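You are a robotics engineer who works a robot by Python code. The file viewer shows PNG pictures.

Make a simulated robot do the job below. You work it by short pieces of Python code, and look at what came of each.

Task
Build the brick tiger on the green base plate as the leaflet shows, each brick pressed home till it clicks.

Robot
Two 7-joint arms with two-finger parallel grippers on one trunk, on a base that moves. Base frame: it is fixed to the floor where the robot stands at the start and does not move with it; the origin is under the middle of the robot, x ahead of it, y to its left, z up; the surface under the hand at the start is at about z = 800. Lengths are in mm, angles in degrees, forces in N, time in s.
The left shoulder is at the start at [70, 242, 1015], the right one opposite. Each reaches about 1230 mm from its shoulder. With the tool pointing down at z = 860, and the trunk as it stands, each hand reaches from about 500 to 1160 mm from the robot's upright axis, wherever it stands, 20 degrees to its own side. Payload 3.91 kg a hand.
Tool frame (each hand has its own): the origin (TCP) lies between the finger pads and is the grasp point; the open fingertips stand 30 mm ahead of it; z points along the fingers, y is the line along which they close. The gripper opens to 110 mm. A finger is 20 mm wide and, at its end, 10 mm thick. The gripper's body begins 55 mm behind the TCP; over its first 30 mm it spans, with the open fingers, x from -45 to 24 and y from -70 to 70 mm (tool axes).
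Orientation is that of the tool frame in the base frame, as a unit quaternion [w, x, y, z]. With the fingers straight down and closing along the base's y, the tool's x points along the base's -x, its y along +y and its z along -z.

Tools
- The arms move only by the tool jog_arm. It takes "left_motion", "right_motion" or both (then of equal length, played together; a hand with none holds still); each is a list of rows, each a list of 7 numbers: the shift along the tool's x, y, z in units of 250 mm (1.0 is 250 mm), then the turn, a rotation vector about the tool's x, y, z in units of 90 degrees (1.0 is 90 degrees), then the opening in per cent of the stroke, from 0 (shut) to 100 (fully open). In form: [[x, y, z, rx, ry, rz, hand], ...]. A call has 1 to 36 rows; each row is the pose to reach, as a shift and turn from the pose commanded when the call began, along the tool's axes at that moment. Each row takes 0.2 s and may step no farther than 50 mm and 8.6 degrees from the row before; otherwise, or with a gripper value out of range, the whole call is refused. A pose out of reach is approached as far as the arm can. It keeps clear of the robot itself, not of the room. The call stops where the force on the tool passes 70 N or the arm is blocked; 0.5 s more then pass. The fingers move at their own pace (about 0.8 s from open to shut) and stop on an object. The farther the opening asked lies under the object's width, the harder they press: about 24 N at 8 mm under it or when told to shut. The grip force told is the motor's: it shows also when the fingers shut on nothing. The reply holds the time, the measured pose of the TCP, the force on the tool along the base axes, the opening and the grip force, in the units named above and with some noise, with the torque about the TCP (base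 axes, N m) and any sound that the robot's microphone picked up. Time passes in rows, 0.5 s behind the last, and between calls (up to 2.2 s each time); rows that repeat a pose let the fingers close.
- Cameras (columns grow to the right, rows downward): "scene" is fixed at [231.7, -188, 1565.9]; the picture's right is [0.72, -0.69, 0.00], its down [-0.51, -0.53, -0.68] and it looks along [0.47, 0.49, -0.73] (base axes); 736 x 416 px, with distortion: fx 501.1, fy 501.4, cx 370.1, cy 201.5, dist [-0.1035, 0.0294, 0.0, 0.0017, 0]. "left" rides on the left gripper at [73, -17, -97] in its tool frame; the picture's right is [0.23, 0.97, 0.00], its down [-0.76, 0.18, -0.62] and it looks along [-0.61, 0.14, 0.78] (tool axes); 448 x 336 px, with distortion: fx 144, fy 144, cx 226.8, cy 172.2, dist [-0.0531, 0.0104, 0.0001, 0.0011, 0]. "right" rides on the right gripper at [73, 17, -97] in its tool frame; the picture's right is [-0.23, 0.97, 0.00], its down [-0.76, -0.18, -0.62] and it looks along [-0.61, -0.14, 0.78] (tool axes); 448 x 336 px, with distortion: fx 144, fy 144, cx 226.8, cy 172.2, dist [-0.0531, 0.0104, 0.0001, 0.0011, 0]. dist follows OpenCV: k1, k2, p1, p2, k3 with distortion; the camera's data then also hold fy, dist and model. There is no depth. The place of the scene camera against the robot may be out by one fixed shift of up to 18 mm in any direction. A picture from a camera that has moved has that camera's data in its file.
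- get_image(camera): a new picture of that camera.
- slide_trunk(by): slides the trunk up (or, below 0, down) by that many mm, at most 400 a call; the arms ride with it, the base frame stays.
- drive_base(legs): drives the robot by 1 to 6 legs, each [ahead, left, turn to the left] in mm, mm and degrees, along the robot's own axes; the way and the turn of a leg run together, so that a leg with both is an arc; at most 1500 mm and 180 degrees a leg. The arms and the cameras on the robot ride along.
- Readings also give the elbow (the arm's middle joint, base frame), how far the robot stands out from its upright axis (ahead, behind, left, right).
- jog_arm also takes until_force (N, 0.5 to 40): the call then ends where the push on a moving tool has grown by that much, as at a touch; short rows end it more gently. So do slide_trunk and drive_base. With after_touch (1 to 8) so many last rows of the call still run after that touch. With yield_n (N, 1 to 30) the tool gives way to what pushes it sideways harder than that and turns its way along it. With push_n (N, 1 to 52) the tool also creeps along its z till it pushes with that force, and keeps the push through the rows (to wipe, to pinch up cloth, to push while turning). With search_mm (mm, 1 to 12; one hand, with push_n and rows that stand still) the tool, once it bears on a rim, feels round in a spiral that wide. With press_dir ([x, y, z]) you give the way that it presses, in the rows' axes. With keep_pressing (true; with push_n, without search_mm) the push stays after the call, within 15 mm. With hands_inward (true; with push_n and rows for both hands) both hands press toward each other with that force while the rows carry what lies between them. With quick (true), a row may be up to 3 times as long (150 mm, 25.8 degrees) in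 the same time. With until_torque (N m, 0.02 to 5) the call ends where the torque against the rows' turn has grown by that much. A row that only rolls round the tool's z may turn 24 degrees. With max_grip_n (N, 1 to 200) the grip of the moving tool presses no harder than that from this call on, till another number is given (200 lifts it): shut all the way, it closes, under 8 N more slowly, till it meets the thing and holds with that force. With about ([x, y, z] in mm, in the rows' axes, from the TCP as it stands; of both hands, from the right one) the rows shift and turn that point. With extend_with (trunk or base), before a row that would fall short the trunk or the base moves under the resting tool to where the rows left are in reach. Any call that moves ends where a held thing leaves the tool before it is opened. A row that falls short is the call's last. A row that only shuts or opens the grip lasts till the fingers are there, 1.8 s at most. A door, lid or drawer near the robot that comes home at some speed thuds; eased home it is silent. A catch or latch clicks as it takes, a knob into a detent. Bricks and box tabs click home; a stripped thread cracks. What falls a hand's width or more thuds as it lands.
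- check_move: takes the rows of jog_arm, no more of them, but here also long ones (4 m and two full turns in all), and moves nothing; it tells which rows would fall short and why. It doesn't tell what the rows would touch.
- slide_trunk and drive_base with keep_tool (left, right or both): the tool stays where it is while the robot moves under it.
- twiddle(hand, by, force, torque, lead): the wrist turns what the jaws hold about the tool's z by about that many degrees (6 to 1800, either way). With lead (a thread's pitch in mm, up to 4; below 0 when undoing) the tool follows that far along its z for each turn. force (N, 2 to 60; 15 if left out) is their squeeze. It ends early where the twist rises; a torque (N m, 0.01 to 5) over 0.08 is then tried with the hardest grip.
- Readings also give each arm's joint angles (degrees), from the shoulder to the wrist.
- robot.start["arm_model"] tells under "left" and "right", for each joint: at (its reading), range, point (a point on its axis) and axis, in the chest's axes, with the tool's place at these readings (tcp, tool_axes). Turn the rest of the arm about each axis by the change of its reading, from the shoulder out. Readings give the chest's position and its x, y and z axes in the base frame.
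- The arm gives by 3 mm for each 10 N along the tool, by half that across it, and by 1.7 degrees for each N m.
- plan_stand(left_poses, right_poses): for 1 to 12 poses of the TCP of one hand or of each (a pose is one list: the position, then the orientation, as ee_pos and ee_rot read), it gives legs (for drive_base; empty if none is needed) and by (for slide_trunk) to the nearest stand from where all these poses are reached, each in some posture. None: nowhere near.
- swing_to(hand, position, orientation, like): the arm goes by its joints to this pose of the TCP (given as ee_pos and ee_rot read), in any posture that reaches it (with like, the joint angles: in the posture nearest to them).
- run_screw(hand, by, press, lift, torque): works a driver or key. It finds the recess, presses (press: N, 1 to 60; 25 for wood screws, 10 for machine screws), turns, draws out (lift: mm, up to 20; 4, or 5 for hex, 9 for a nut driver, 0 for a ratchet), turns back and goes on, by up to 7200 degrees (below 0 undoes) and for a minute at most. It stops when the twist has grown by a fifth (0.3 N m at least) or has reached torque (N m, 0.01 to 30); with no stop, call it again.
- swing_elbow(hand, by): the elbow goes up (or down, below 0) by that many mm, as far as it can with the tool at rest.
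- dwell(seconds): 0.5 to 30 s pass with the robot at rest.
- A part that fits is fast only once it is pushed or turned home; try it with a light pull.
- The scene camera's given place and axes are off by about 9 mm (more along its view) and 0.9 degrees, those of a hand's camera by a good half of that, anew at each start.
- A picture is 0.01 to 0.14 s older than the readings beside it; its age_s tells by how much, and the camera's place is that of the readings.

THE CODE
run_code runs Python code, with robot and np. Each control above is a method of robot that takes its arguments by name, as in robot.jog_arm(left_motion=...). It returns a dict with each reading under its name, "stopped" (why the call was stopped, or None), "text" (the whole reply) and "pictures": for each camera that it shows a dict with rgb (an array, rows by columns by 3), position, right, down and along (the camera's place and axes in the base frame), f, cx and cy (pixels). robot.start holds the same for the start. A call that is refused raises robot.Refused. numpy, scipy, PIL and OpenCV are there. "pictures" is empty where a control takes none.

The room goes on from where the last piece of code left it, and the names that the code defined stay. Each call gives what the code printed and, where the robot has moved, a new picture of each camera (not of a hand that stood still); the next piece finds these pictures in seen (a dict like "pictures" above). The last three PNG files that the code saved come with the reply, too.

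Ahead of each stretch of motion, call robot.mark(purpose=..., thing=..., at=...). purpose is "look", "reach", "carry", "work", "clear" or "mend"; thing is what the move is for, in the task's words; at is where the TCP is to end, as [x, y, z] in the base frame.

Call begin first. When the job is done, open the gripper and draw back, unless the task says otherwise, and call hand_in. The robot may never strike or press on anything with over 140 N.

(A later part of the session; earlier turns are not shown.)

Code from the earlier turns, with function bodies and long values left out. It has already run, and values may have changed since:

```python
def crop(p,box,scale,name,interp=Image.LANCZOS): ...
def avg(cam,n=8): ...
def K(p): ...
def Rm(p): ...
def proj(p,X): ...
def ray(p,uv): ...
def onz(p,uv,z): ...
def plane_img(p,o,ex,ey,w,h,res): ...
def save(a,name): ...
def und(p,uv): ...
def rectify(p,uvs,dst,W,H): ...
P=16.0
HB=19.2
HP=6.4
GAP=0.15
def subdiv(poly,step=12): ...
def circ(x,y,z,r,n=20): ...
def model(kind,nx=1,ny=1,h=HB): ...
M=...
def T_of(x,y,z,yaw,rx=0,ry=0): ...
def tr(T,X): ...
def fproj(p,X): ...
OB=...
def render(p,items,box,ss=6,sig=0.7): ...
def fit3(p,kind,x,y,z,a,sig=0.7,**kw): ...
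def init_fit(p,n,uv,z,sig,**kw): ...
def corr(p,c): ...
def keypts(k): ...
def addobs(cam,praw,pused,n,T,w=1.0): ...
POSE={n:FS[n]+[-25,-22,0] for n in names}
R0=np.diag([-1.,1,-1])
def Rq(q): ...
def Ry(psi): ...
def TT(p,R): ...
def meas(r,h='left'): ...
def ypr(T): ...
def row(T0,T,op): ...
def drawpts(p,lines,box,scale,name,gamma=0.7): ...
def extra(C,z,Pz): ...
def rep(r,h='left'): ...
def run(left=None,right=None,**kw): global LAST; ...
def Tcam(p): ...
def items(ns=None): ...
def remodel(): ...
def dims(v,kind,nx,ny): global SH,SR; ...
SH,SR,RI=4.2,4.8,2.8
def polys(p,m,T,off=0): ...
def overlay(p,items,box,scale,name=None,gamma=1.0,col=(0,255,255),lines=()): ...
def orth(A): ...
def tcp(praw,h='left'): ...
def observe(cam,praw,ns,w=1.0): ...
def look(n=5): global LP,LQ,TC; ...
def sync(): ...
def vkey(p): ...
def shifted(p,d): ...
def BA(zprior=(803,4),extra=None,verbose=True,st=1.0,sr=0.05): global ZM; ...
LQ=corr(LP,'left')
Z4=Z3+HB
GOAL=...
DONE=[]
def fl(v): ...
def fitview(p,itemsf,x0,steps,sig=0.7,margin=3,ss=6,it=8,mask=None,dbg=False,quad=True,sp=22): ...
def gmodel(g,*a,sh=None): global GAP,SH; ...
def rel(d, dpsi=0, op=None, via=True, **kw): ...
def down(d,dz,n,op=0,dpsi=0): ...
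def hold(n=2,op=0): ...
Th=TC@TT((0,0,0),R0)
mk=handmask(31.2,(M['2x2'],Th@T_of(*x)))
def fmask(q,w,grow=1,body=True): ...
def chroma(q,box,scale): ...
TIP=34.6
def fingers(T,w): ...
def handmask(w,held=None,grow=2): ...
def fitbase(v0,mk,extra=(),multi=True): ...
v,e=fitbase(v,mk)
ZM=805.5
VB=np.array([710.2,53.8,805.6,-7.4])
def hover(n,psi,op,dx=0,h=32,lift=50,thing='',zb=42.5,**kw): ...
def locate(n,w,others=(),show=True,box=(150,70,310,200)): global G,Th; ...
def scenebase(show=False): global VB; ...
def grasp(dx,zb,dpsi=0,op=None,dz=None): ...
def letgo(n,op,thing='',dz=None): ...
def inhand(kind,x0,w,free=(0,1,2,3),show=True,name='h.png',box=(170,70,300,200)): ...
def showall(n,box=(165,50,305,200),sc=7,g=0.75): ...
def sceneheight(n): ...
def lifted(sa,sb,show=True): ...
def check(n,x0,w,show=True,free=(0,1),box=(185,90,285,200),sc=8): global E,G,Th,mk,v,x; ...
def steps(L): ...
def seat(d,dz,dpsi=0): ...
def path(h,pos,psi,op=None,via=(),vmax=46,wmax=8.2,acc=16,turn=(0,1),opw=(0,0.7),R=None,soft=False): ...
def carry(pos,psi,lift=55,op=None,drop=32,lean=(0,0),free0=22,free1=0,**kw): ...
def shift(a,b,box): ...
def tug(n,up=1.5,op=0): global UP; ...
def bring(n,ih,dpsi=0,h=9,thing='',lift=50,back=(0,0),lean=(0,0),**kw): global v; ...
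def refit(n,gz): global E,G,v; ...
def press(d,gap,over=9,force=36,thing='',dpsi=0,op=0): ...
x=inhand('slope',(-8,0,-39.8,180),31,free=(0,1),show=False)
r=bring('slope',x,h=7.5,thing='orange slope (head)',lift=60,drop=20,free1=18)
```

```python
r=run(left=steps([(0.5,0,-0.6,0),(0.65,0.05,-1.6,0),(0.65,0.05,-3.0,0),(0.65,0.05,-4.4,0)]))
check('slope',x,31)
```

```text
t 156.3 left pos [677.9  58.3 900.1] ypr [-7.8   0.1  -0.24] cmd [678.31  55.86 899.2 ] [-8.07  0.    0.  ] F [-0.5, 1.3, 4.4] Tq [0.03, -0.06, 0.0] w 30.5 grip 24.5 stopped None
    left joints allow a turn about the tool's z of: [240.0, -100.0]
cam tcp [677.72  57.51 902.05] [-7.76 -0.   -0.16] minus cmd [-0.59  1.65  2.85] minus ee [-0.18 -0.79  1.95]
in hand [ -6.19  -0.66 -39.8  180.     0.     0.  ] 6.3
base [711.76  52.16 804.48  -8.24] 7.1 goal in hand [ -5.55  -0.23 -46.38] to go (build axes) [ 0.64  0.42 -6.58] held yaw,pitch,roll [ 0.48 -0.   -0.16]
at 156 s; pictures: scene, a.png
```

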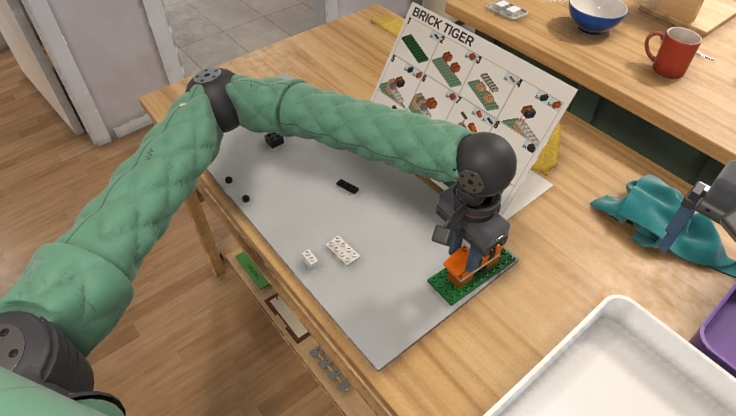

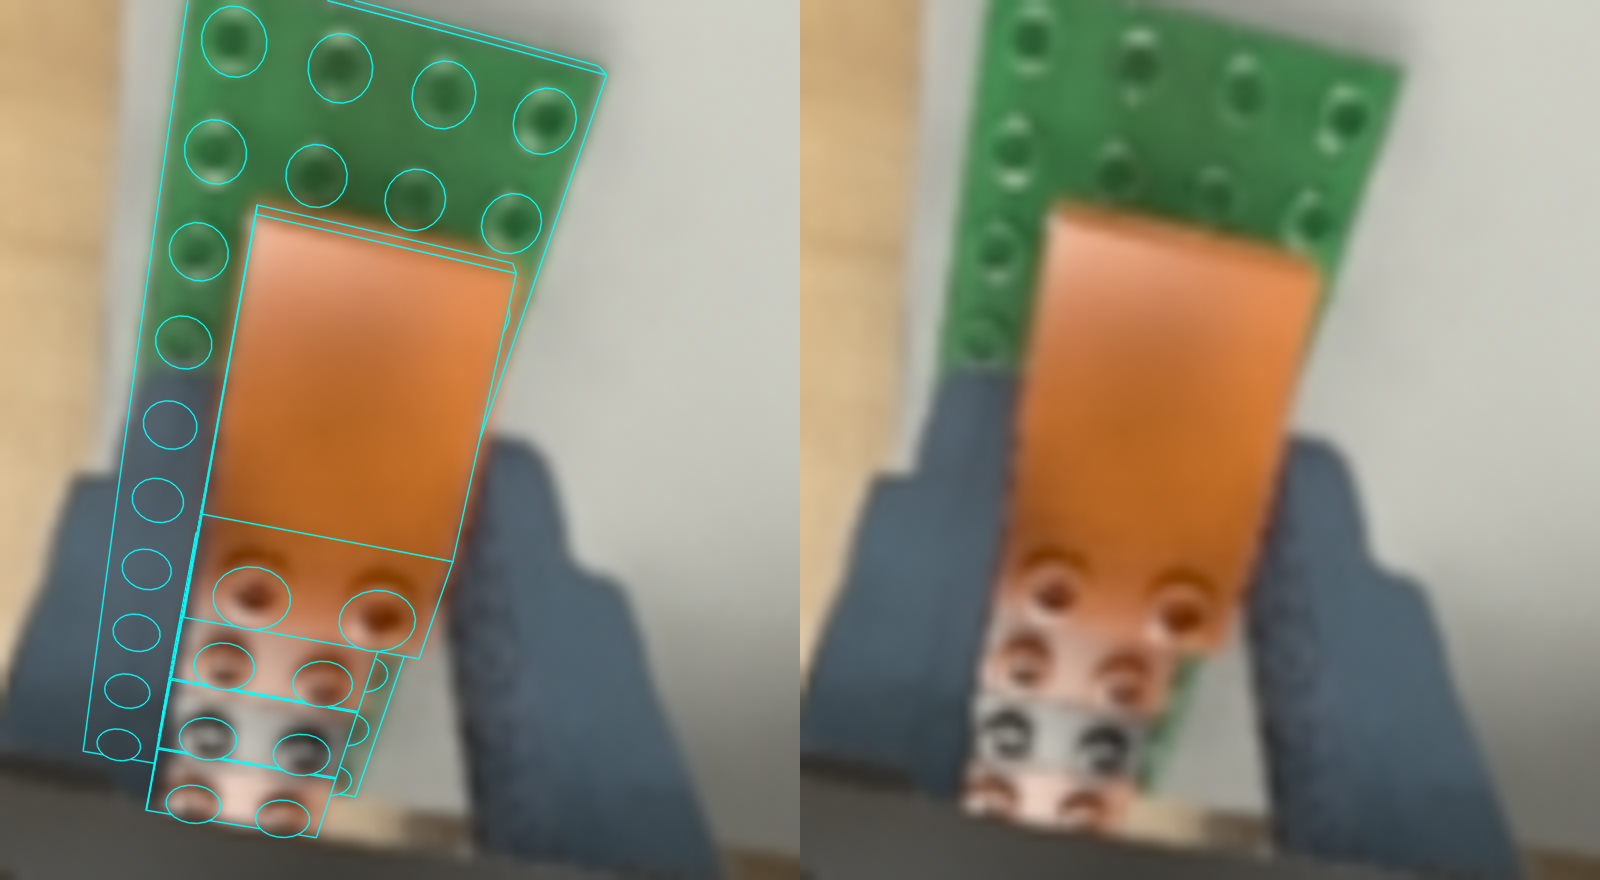

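```python
import inspect
def slopemodel(lo):
    a=24-GAP;b=16-GAP;h=HB;m=-a+P;F=[]
    def f(pts,n,l): F.append((subdiv(np.array(pts,float)),np.array(n,float)/np.linalg.norm(n),l))
    f([(-a,-b,h),(m,-b,h),(m,b,h),(-a,b,h)],(0,0,1),1); f([(m,-b,h),(a,-b,lo),(a,b,lo),(m,b,h)],(h-lo,0,a-m),8)
    f([(a,-b,0),(a,b,0),(a,b,lo),(a,-b,lo)],(1,0,0),2); f([(-a,-b,0),(-a,b,0),(-a,b,h),(-a,-b,h)],(-1,0,0),3)
    f([(-a,b,0),(a,b,0),(a,b,lo),(m,b,h),(-a,b,h)],(0,1,0),4); f([(-a,-b,0),(a,-b,0),(a,-b,lo),(m,-b,h),(-a,-b,h)],(0,-1,0),5)
    return dict(F=F,C=[(-P,(j-.5)*P,h,h+SH,SR,6) for j in range(2)],a=a,b=b,h=h,kind='slope')
hm=handmask(31,None,1)
for z in (-39.8,-41):
    print(z,fitview(LQ,lambda u:[(slopemodel(u[2]),Th@T_of(u[0],u[1],z,u[3]))],[-6.2,-.5,6,180],[.25,.25,.6,.5],0.8,mask=hm,it=20,margin=2))
M['slope']=slopemodel(6.4)
# fit against the stripes only
sub=['o2','k1','o1','k2']
for dz in (0,1.7):
    z=v[2]+dz
    u,e=fitview(LQ,lambda u:[(M[OB[k][0]],T_of(u[0],u[1],z,v[3])@T_of(*GOAL[k])) for k in sub],v[:2]-[.7*dz,0],[.3,.3],0.8,mask=mk,it=15,margin=1)
    print(dz,u,e,(np.linalg.inv(Th)@T_of(u[0],u[1],z,v[3])@T_of(*GOAL['slope']))[:3,3])
sb=avg('scene',10); q=corr(sb,'scene'); m_=fmask(q,31,grow=2)
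f=lambda u:[(M['base'],T_of(u[0],u[1],805.8,u[2]))]+[(M[OB[n][0]],T_of(u[0],u[1],805.8,u[2])@T_of(*GOAL[n])) for n in DONE]+[(M['slope'],T_of(u[0],u[1],805.8,u[2])@T_of(-40+u[3],u[4],Z4+4.5,180))]
u,e=fitview(q,f,list(VB[[0,1,3]]+[.3,.4,.5])+[0,0],[.4,.4,.3,.4,.4],.5,it=12,ss=6,margin=2,sp=14,mask=m_); print('scene',u,e)
```

```text
-39.8 (array([ -6.59,  -0.53,   6.43, 181.28]), np.float64(5.708811815722343))
-41 (array([ -5.79,  -0.38,   5.84, 181.24]), np.float64(5.445586924280826))
0 [713.51  52.22] 11.45530594179893 [ -3.83   0.06 -46.38]
1.7 [711.92  52.2 ] 11.649943985543182 [ -5.39  -0.18 -44.68]
scene [711.75  52.81  -7.97  -0.54  -0.68] 6.609325029325666
at 156 s; pictures: none, as the robot has not moved
```

```python
x[0]=-6.6
r=run(left=steps([(0,0,2.0,0),(0.2,0.1,3.1,0,-.1),(0.65,0.4,3.1,0,-.2),(0.7,0.4,2.0,0,-.2),(0.7,0.4,0.6,0,-.2),(0.7,0.4,-1.0,0,-.2)]))
check('slope',x,31)
```

```text
t 157.7 left pos [678.4  57.3 898.8] ypr [-8.02  0.11 -0.01] cmd [679.06  56.16 898.2 ] [-8.27  0.    0.  ] F [1.4, 1.0, 5.2] Tq [0.01, -0.07, 0.0] w 30.5 grip 23.8 stopped None
    left joints allow a turn about the tool's z of: [240.0, -100.0]
cam tcp [677.58  56.46 899.32] [-8.1   0.08  0.06] minus cmd [-1.49  0.3   1.12] minus ee [-0.82 -0.84  0.52]
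in hand [ -6.49  -0.77 -39.8  180.     0.     0.  ] 6.0
base [710.94  51.47 802.88  -7.72] 7.0 goal in hand [ -6.21  -0.55 -45.24] to go (build axes) [ 0.28  0.22 -5.44] held yaw,pitch,roll [-0.38  0.08  0.06]
at 158 s; pictures: scene, a.png
```

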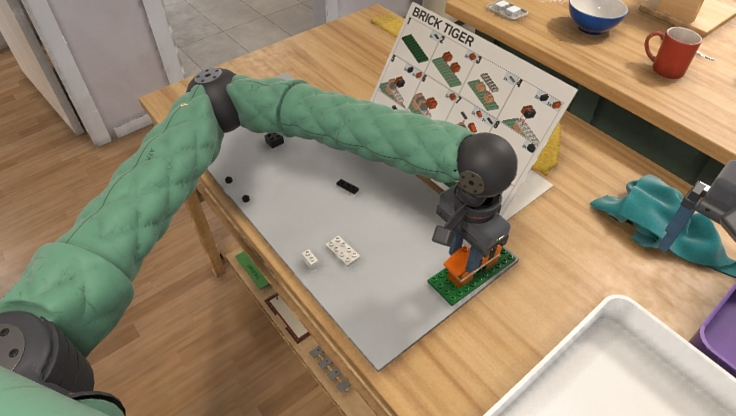

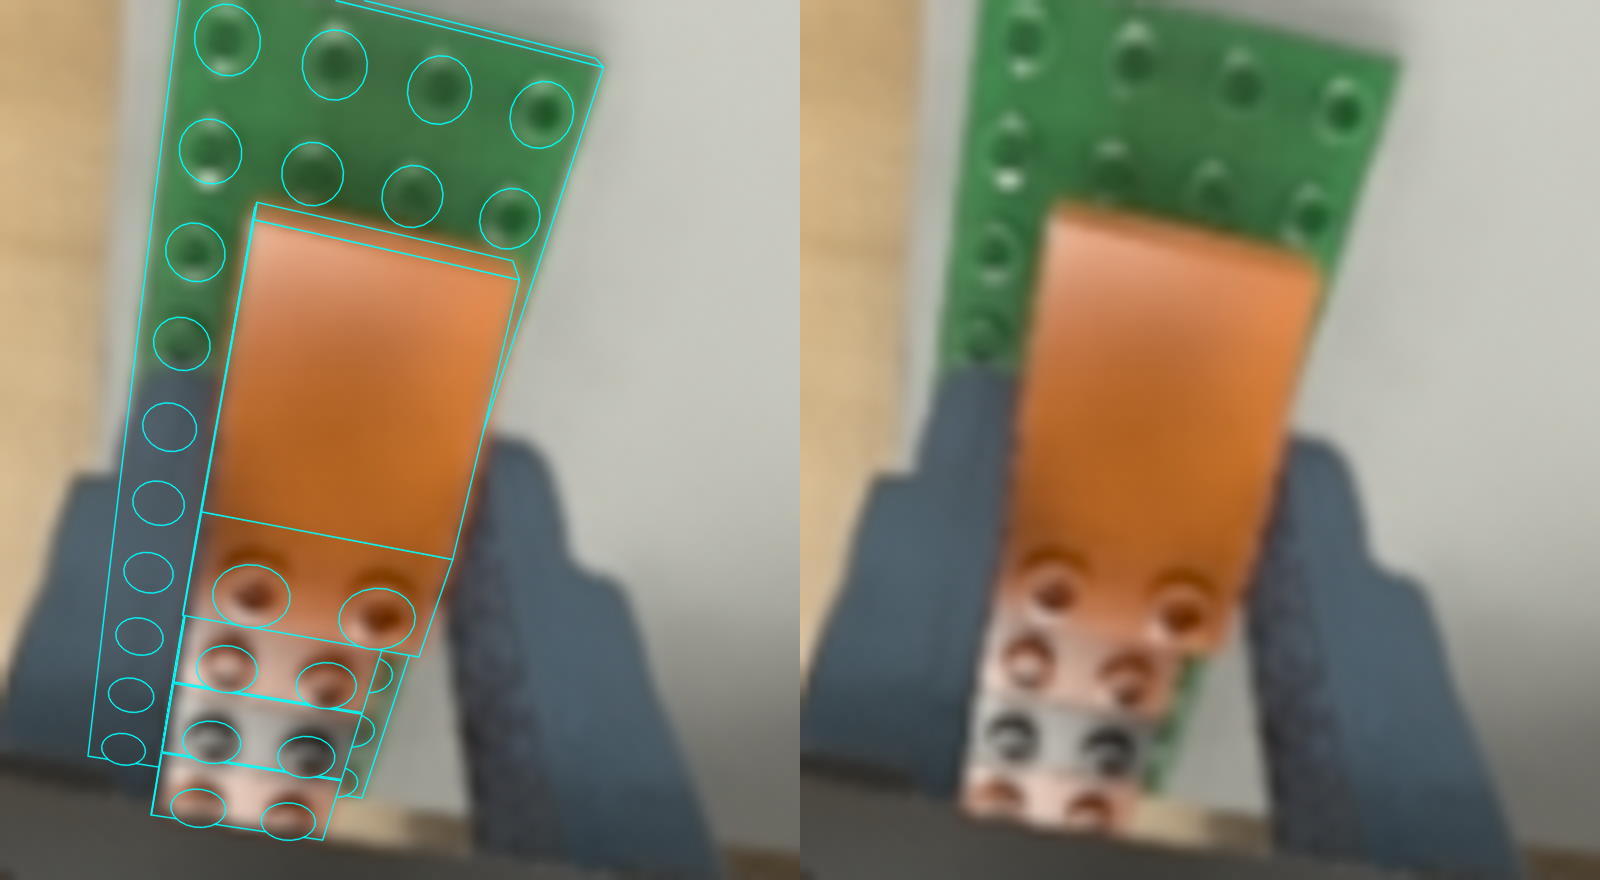

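```python
r=press((0.2,0.1),2.8,over=7.6,thing='orange slope (head)')
check('slope',x,31)
if 'click' in r['text']: ok=tug('slope',up=2.2); print(ok)
```

```text
t 158.9 left pos [678.9  58.  894.6] ypr [-8.15  0.22 -0.13] cmd [679.27  56.23 887.8 ] [-8.27  0.    0.  ] F [-1.9, -1.0, 16.9] Tq [-0.05, 0.14, 0.02] w 30.5 grip 23.9 stopped None
    left joints allow a turn about the tool's z of: [240.0, -100.0] | heard: click
cam tcp [678.17  56.65 896.13] [-8.23  0.19 -0.1 ] minus cmd [-1.11  0.42  8.33] minus ee [-0.73 -1.35  1.53]
in hand [ -6.49  -0.64 -39.8  180.     0.     0.  ] 5.8
base [711.31  51.49 802.43  -7.76] 7.0 goal in hand [ -6.32  -0.62 -42.52] to go (build axes) [ 0.16  0.01 -2.72] held yaw,pitch,roll [-0.47  0.19 -0.1 ]
t 160.0 left pos [679.5  57.7 897.6] ypr [-8.02  0.23 -0.02] cmd [678.99  56.08 897.45] [-8.27  0.    0.  ] F [-0.5, -0.9, 0.3] Tq [0.03, 0.02, -0.01] w 30.4 grip 23.6 stopped None
    left joints allow a turn about the tool's z of: [240.0, -100.0]
cam tcp [678.31  57.16 899.03] [-8.07  0.28 -0.05] minus cmd [-0.68  1.08  1.58] minus ee [-1.19 -0.54  1.43]
hand rose 3.0 build shift in picture px [-0.02 -0.  ]
True
at 160 s; pictures: scene, a.png
```

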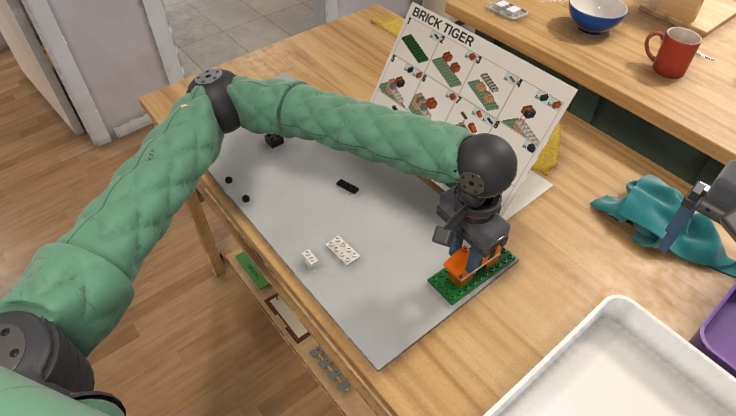

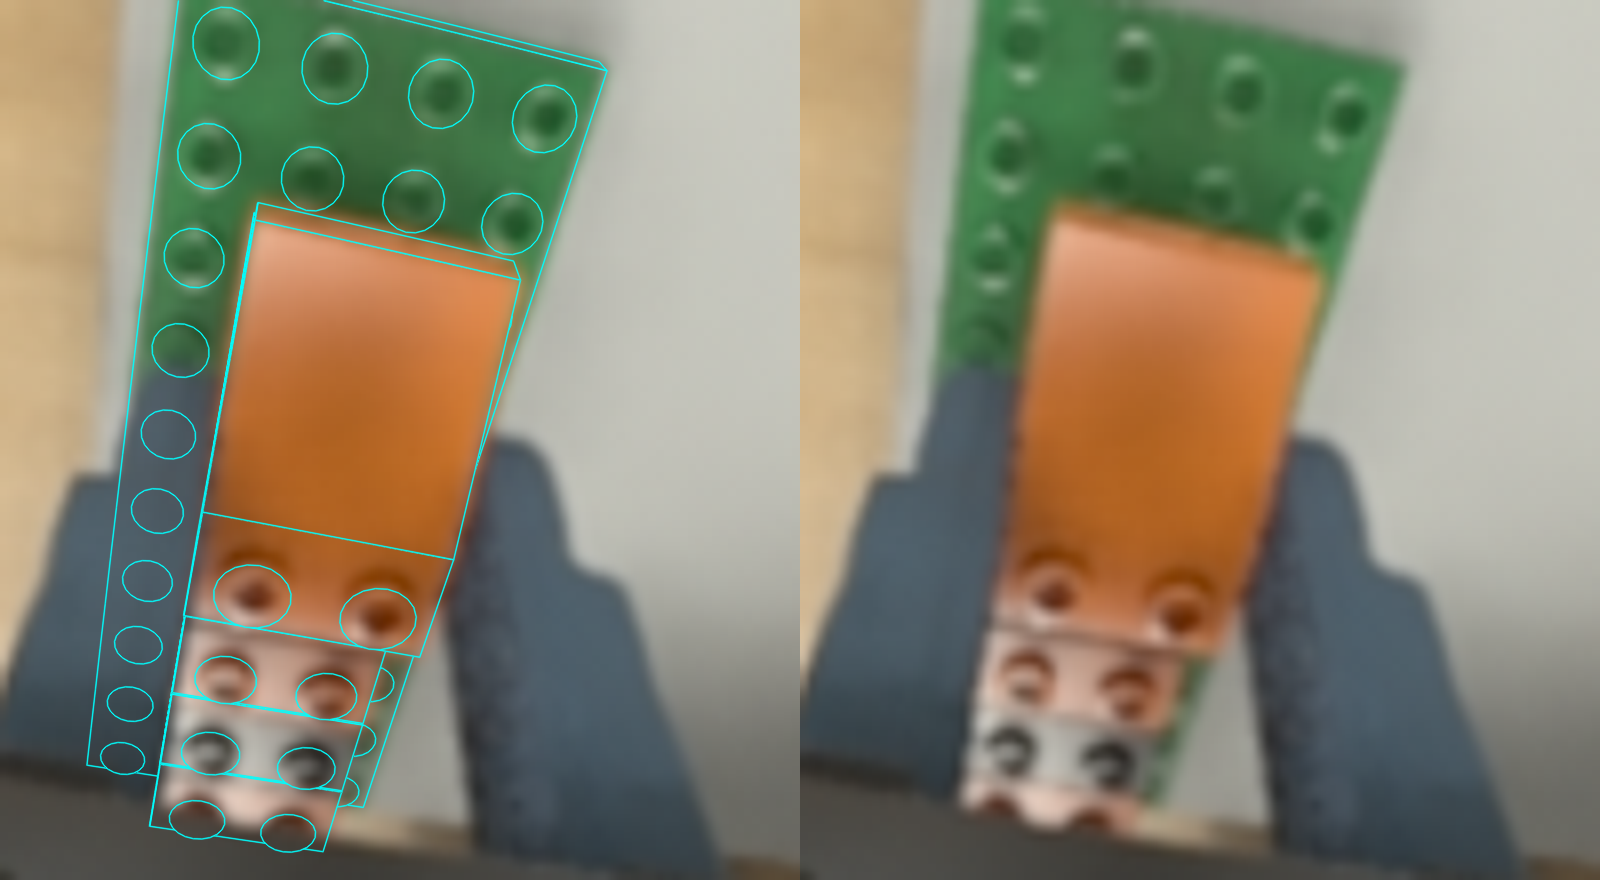

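```python
r=letgo('slope',44,'orange slope (head)',dz=-2.5)
OFF=np.array([-0.7,1.5,-0.4])
def hover(n,psi,op,dx=0,h=32,lift=50,thing='',zb=42.5,opw=(0.25,0.8),**kw):
    p=POSE[n]; c=np.array([p[0]-dx*np.cos(np.radians(psi)),p[1]-dx*np.sin(np.radians(psi)),ZM+TIP+h])
    robot.mark(purpose='reach',thing=thing,at=fl([c[0],c[1],ZM+zb]))
    return run(left=carry(c-OFF,psi,lift,op,opw=opw,**kw))
r=hover('tail',POSE['tail'][2]-180,30,dx=-0.7,h=18,thing='black 1x3 plate (tail)',lift=34,zb=35)
u=locate('tail',30)
scenebase(True); sceneheight('slope')
```

```text
t 160.7 left pos [678.7  58.9 895.6] ypr [-8.26  0.35  0.09] cmd [678.99  56.08 894.95] [-8.27  0.    0.  ] F [-0.1, -0.6, -0.1] Tq [-0.02, -0.04, -0.01] w 43.6 grip 0.0 stopped None
    left joints allow a turn about the tool's z of: [240.0, -100.0]
t 165.0 left pos [692.1 363.4 857.9] ypr [-80.59  -0.06  -0.25] cmd [691.92 361.93 858.5 ] [-80.81   0.     0.  ] F [0.2, 0.2, -0.4] Tq [-0.01, -0.01, 0.01] w 31.7 grip 0.0 stopped None
    left joints allow a turn about the tool's z of: [140.0, -200.0]
cam tcp [693.13 362.27 860.49] [-80.78  -0.04  -0.21] minus cmd [1.21 0.35 1.99] minus ee [ 1.03 -1.13  2.59]
tail [691.88 365.45  99.59] 6.0 zm 807.16 in hand frame [ -3.38  -0.52 -53.33] -179.64
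free z (array([692.6 , 363.52, 803.81,  99.16]), np.float64(5.530056233249712))
scene base [712.59  52.96  -7.3 ] 7.6
scene height of slope [712.59  52.97  -7.28  -0.02] 7.6
at 165 s; pictures: scene, left, a.png, s.png
```

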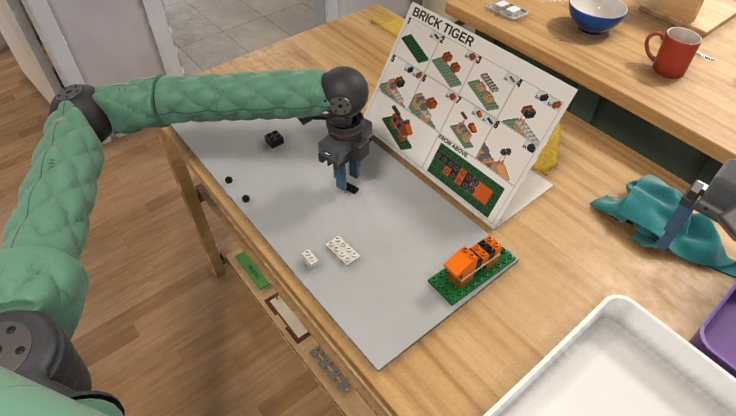

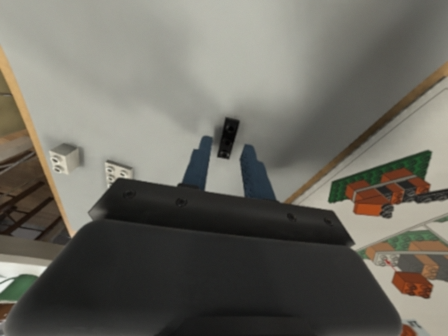

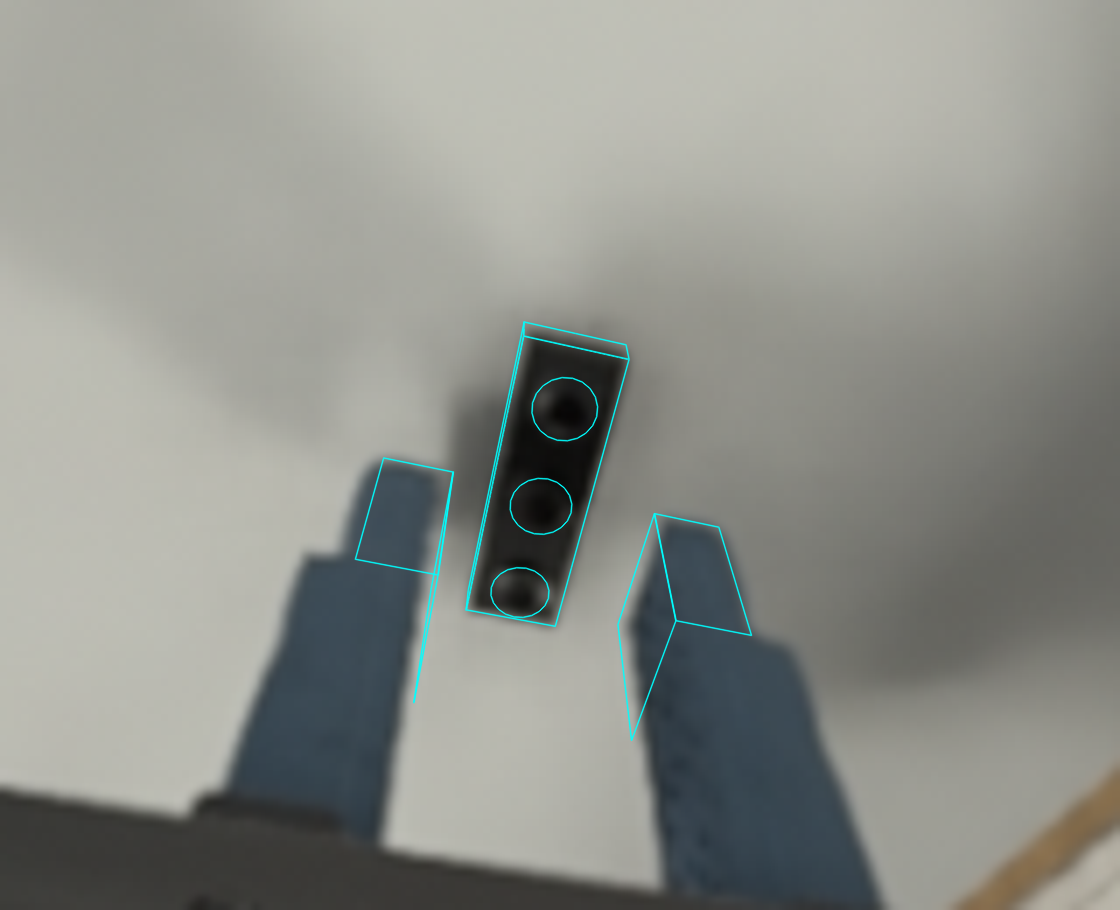

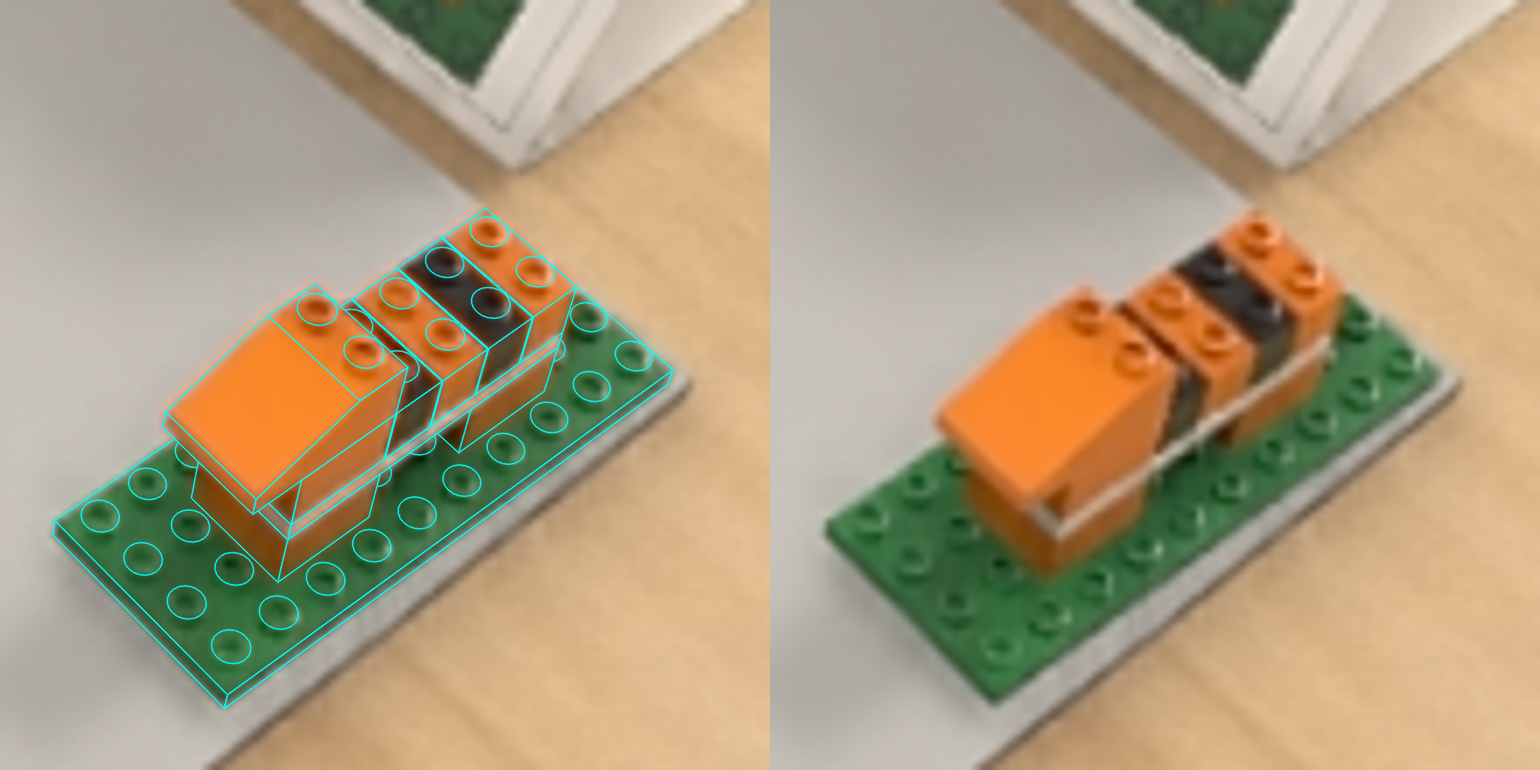

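```python
G[0,3]=-2.8
r=grasp(-0.8,35.8,dpsi=0.1)
look(); x=inhand('1x3',(-0.7,0,-36,0),15,free=(0,1),show=True,box=(190,105,270,185))
x1=inhand('1x3',(-0.7,0,-36,0),15,free=(0,1,2,3),show=False)
hm=handmask(15,None,1); Th=TC@TT((0,0,0),R0)
print(fitview(LQ,lambda u:[(gmodel(u[2],'box',3,1,HP),Th@T_of(u[0],u[1],-36,0))],[x[0],x[1],.4],[.25,.25,.2],0.8,mask=hm,it=20,margin=2))
```

```text
t 166.4 left pos [689.4 365.5 838.6] ypr [-80.59  -0.22  -0.26] cmd [691.09 363.82 840.97] [-80.71   0.     0.  ] F [1.0, -0.1, -1.0] Tq [0.03, -0.02, 0.01] w 15.0 grip 23.8 stopped None
    left joints allow a turn about the tool's z of: [140.0, -200.0]
cam tcp [689.93 363.91 840.91] [-80.7   -0.22  -0.24] minus cmd [-1.16  0.09 -0.06] minus ee [ 0.53 -1.59  2.31]
in hand [  0.14  -0.5  -36.     0.     0.     0.  ] 4.8
in hand [  0.84  -0.29 -37.28  -0.08   0.     0.  ] 4.5
(array([ 0.04, -0.27,  0.53]), np.float64(4.262390425938249))
at 166 s; pictures: scene, left, h.png
```

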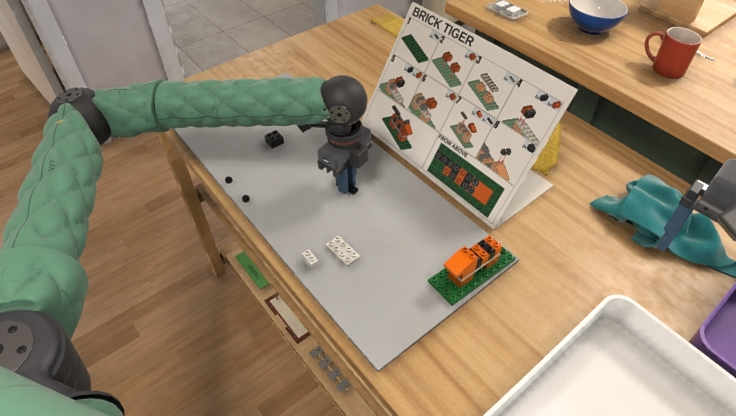

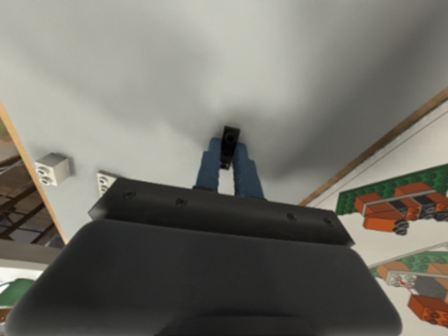

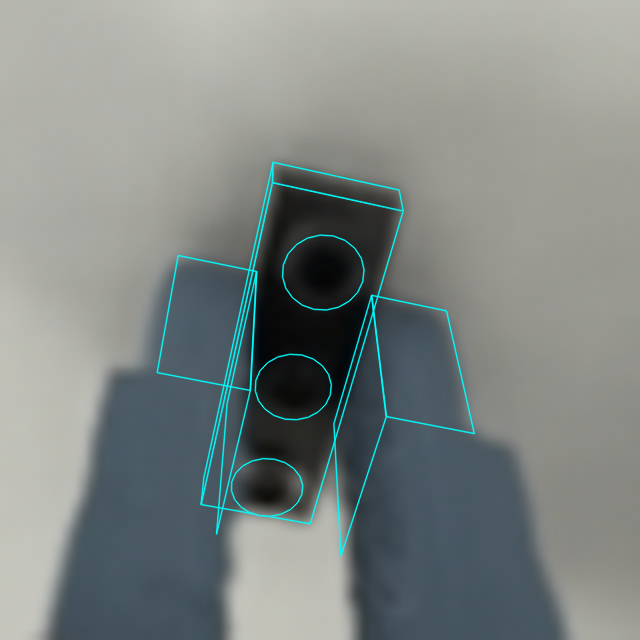

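```python
x=np.array([-0.2,-0.3,-35.5,0,0,0]); OFF=np.array([0.3,1.8,0.0])
r=bring('tail',x,h=7.5,thing='black 1x3 plate (tail)',lift=60,drop=20,free1=18)
check('tail',x,15)
```

```text
t 170.9 left pos [766.4  37.2 899.5] ypr [-7.22  0.24  0.21] cmd [766.63  35.51 899.8 ] [-7.35  0.    0.  ] F [0.6, -0.4, 0.7] Tq [-0.01, 0.0, -0.04] w 15.0 grip 23.8 stopped None
    left joints allow a turn about the tool's z of: [230.0, -110.0]
cam tcp [767.72  37.01 901.16] [-7.2   0.24  0.21] minus cmd [1.1  1.5  1.36] minus ee [ 1.32 -0.19  1.66]
in hand [ -0.26  -0.29 -35.5    0.     0.     0.  ] 10.1
base [712.98  53.56 805.95  -7.64] 6.1 goal in hand [ -0.27   0.97 -44.01] to go (build axes) [-0.05  1.29 -8.51] held yaw,pitch,roll [0.44 0.24 0.21]
at 171 s; pictures: scene, left, a.png
```

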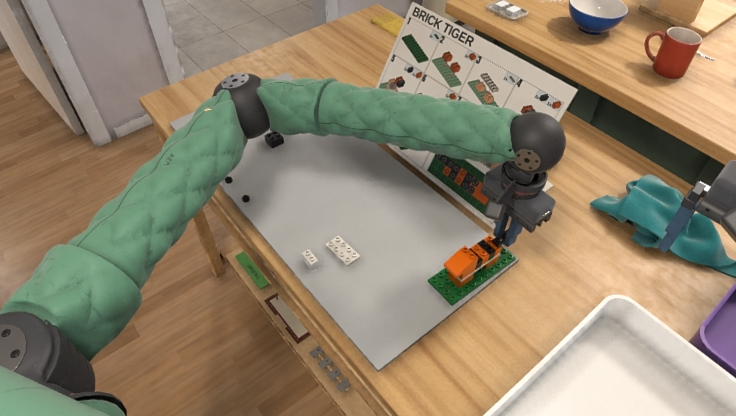

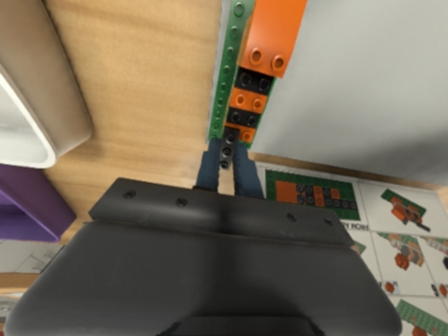

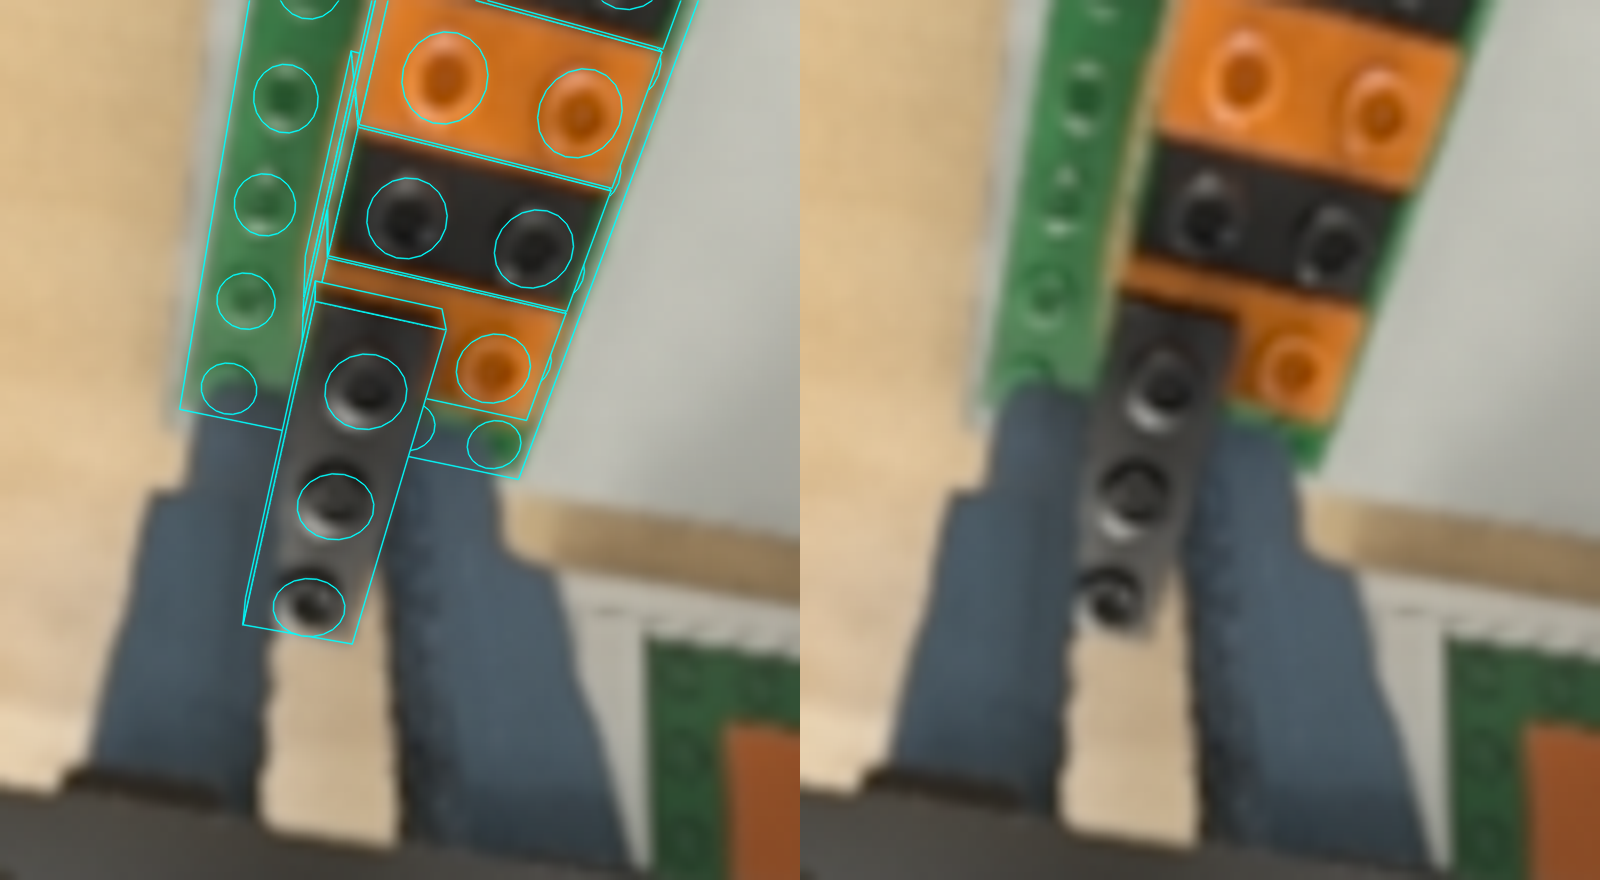

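```python
r=seat((0,1.05),-3.2,-0.3)
check('tail',x,15)
```

```text
t 171.9 left pos [767.1  39.6 895.2] ypr [-7.22  0.24  0.21] cmd [766.77  36.55 896.6 ] [-7.65  0.    0.  ] F [-0.6, 0.5, 0.3] Tq [0.02, -0.01, 0.04] w 15.0 grip 24.2 stopped None
    left joints allow a turn about the tool's z of: [230.0, -110.0]
cam tcp [766.79  38.39 897.21] [-7.35  0.22  0.3 ] minus cmd [0.02 1.83 0.61] minus ee [-0.31 -1.21  2.01]
in hand [ -0.23  -0.25 -35.5    0.     0.     0.  ] 10.1
base [711.84  52.78 805.3   -7.76] 6.5 goal in hand [ -0.24  -1.38 -40.7 ] to go (build axes) [-0.02 -1.1  -5.2 ] held yaw,pitch,roll [0.42 0.22 0.3 ]
at 172 s; pictures: scene, left, a.png
```

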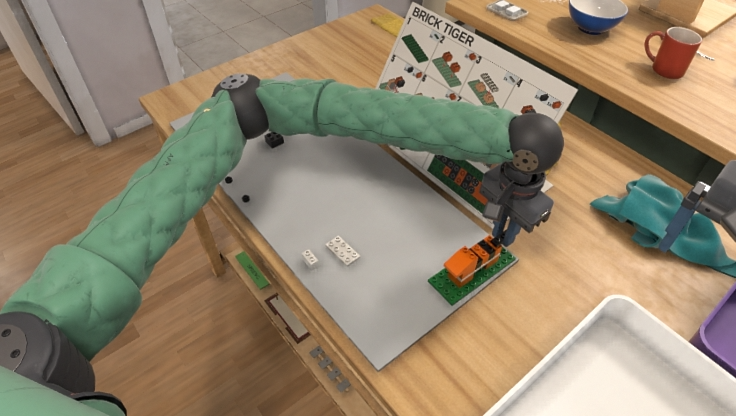

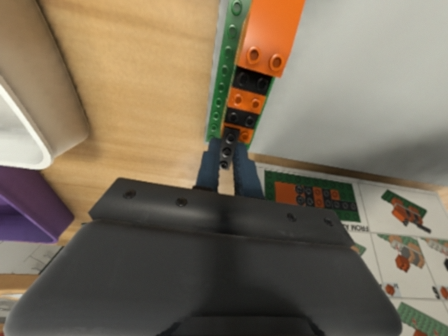

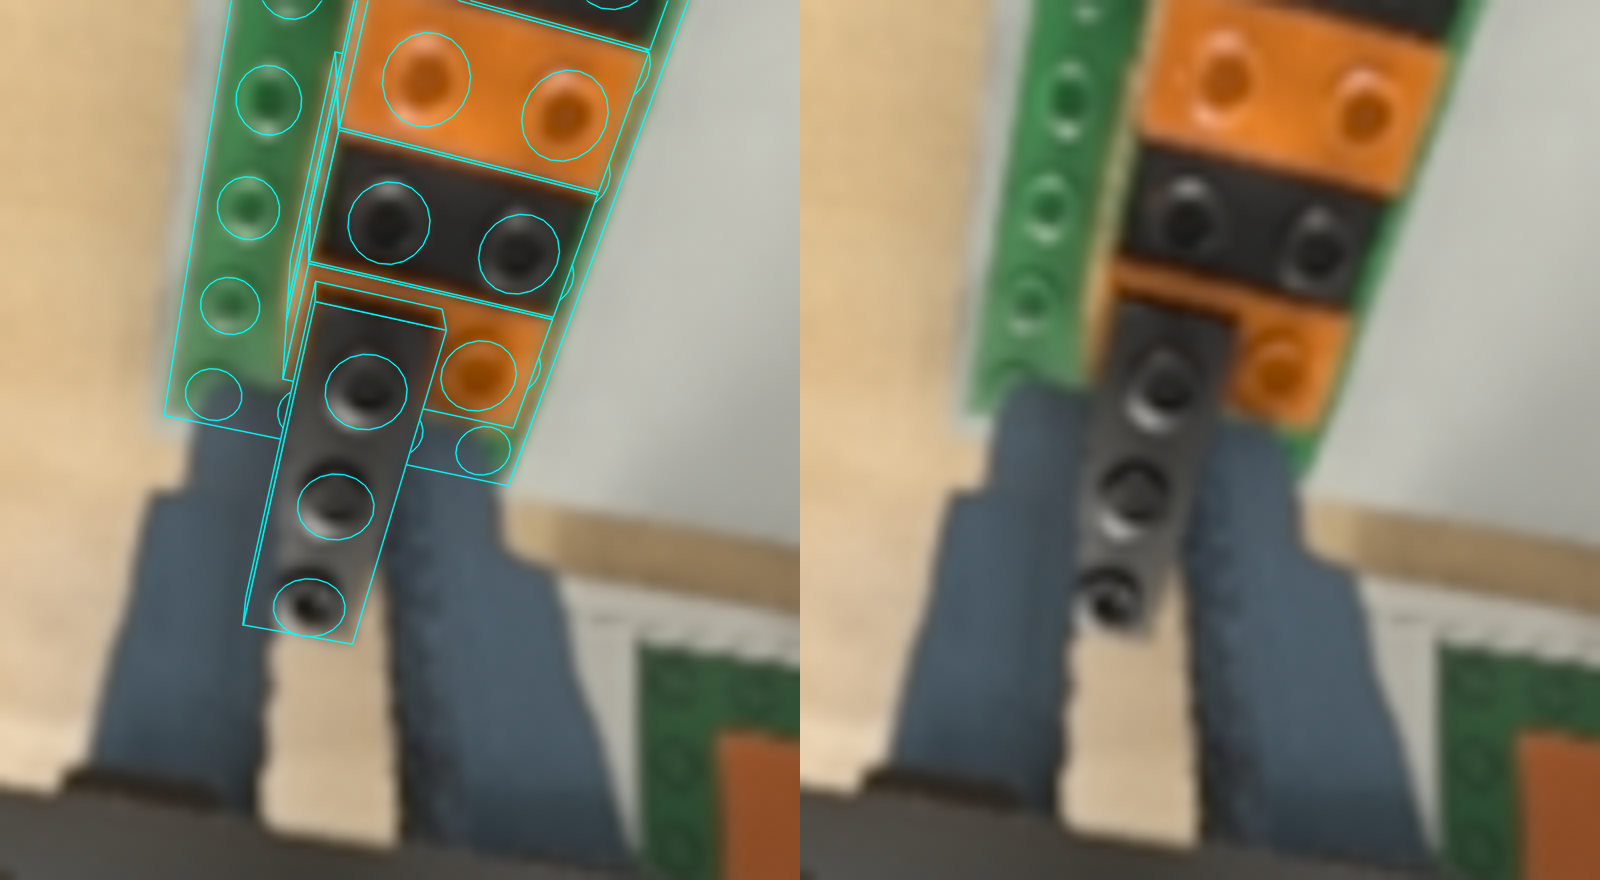

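```python
r=run(left=steps([(0,-0.5,-0.1,0),(0,-0.75,-0.5,0),(0,-0.75,-1.6,0),(0,-0.75,-3.0,0)]))
check('tail',x,15,free=(0,1,5))
```

```text
t 173.0 left pos [766.9  38.  892.5] ypr [-7.11  0.12  0.11] cmd [766.66  35.81 893.6 ] [-7.65  0.    0.  ] F [0.2, 1.8, 1.3] Tq [0.01, 0.0, -0.03] w 15.0 grip 23.7 stopped None
    left joints allow a turn about the tool's z of: [230.0, -110.0]
cam tcp [766.66  38.14 894.29] [-7.22  0.21  0.18] minus cmd [0.   2.33 0.69] minus ee [-0.24  0.14  1.79]
in hand [ -0.4   -0.24 -35.5    0.     0.     0.94] 10.3
base [711.19  53.26 805.8   -7.84] 6.3 goal in hand [ -0.89  -0.7  -37.29] to go (build axes) [-0.49 -0.46 -1.79] held yaw,pitch,roll [0.62 1.15 0.18]
at 173 s; pictures: scene, left, a.png
```

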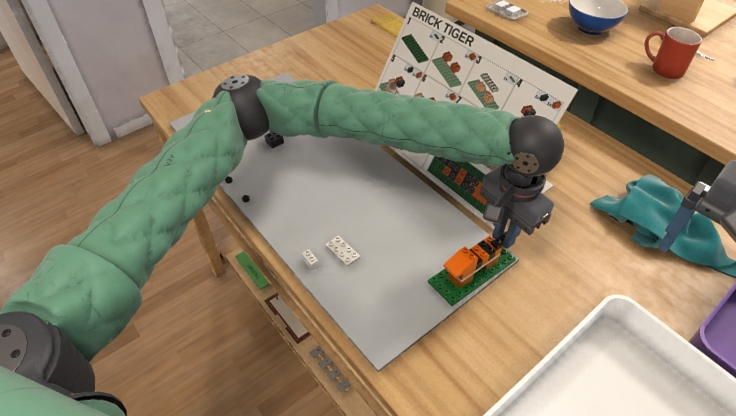

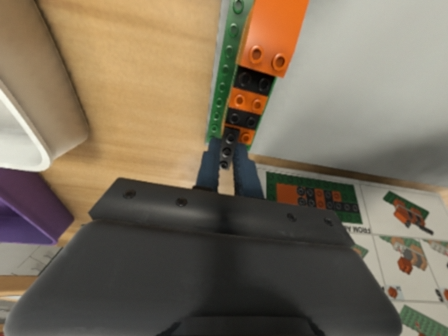

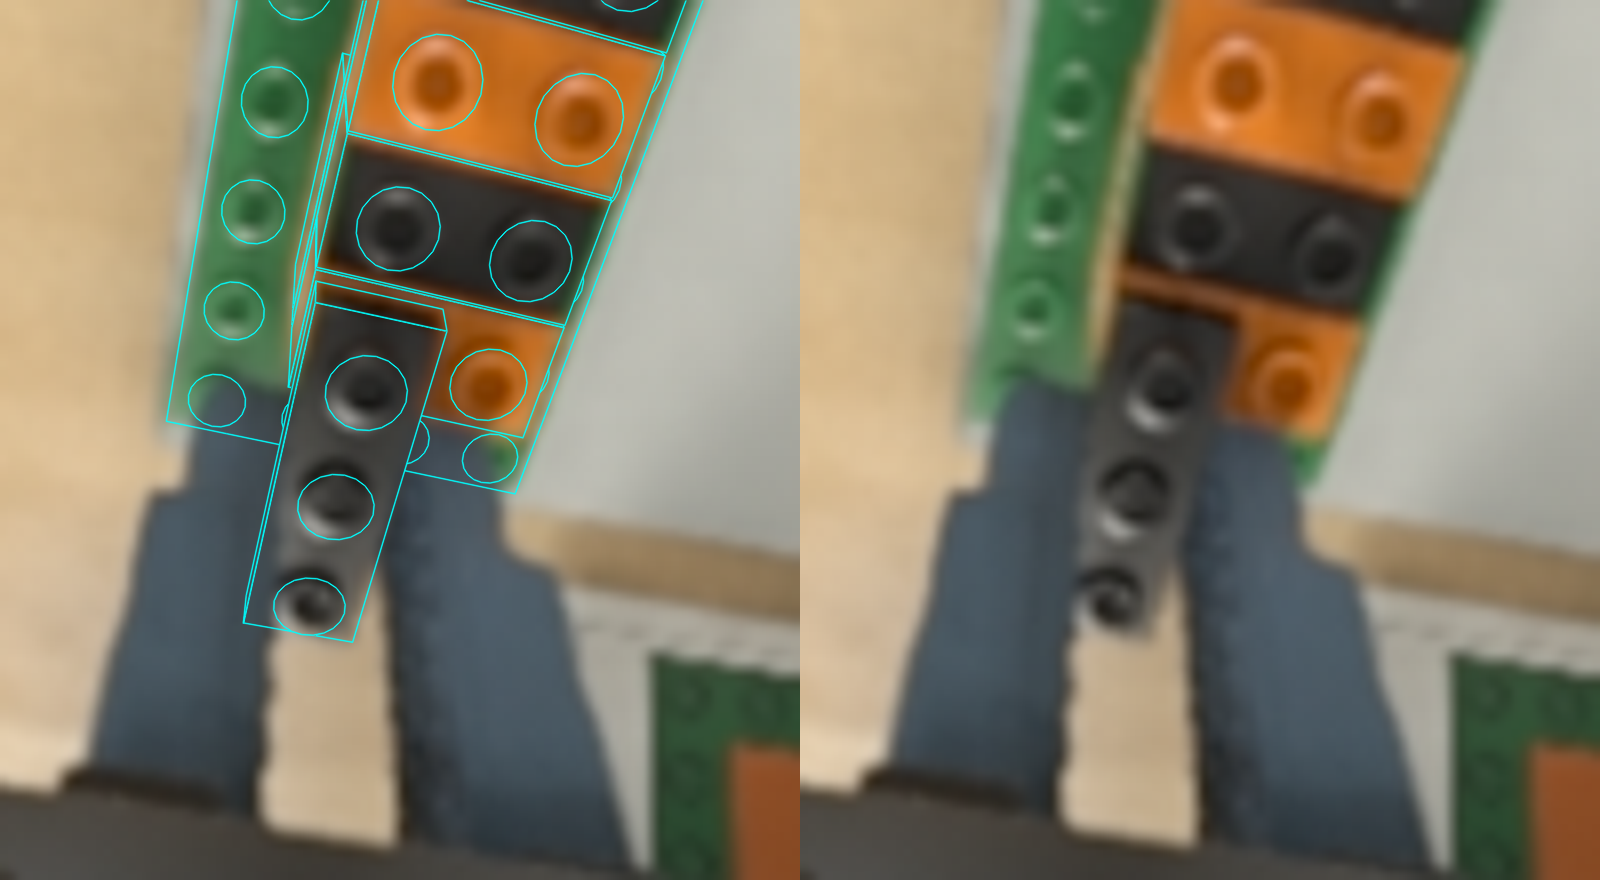

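```python
robot.mark(purpose='work',thing='black 1x3 plate (tail)',at=fl(TC[:3,3]-[0,0,2.3]))
r=run(left=steps([(0,0,-1.5,0),(0,0,-3,0),(0,0,-4.4,0),(0,0,-5.6,0)]),until_force=14)
check('tail',x,15,free=(0,1,5))
```

```text
t 174.0 left pos [767.   38.4 889.9] ypr [-7.68  0.11 -0.12] cmd [766.66  35.81 888.  ] [-7.65  0.    0.  ] F [-2.6, -0.1, 7.3] Tq [-0.06, 0.2, 0.04] w 15.0 grip 23.6 stopped None
    left joints allow a turn about the tool's z of: [230.0, -110.0] | heard: click
cam tcp [766.22  36.62 891.42] [-7.74  0.17 -0.2 ] minus cmd [-0.45  0.8   3.42] minus ee [-0.78 -1.78  1.52]
in hand [ -1.15  -0.71 -35.5    0.     0.     1.44] 11.5
base [710.78  51.57 806.09  -8.  ] 6.7 goal in hand [ -0.88  -0.78 -34.13] to go (build axes) [ 0.28 -0.06  1.37] held yaw,pitch,roll [ 0.25  1.62 -0.2 ]
at 174 s; pictures: scene, left, a.png
```

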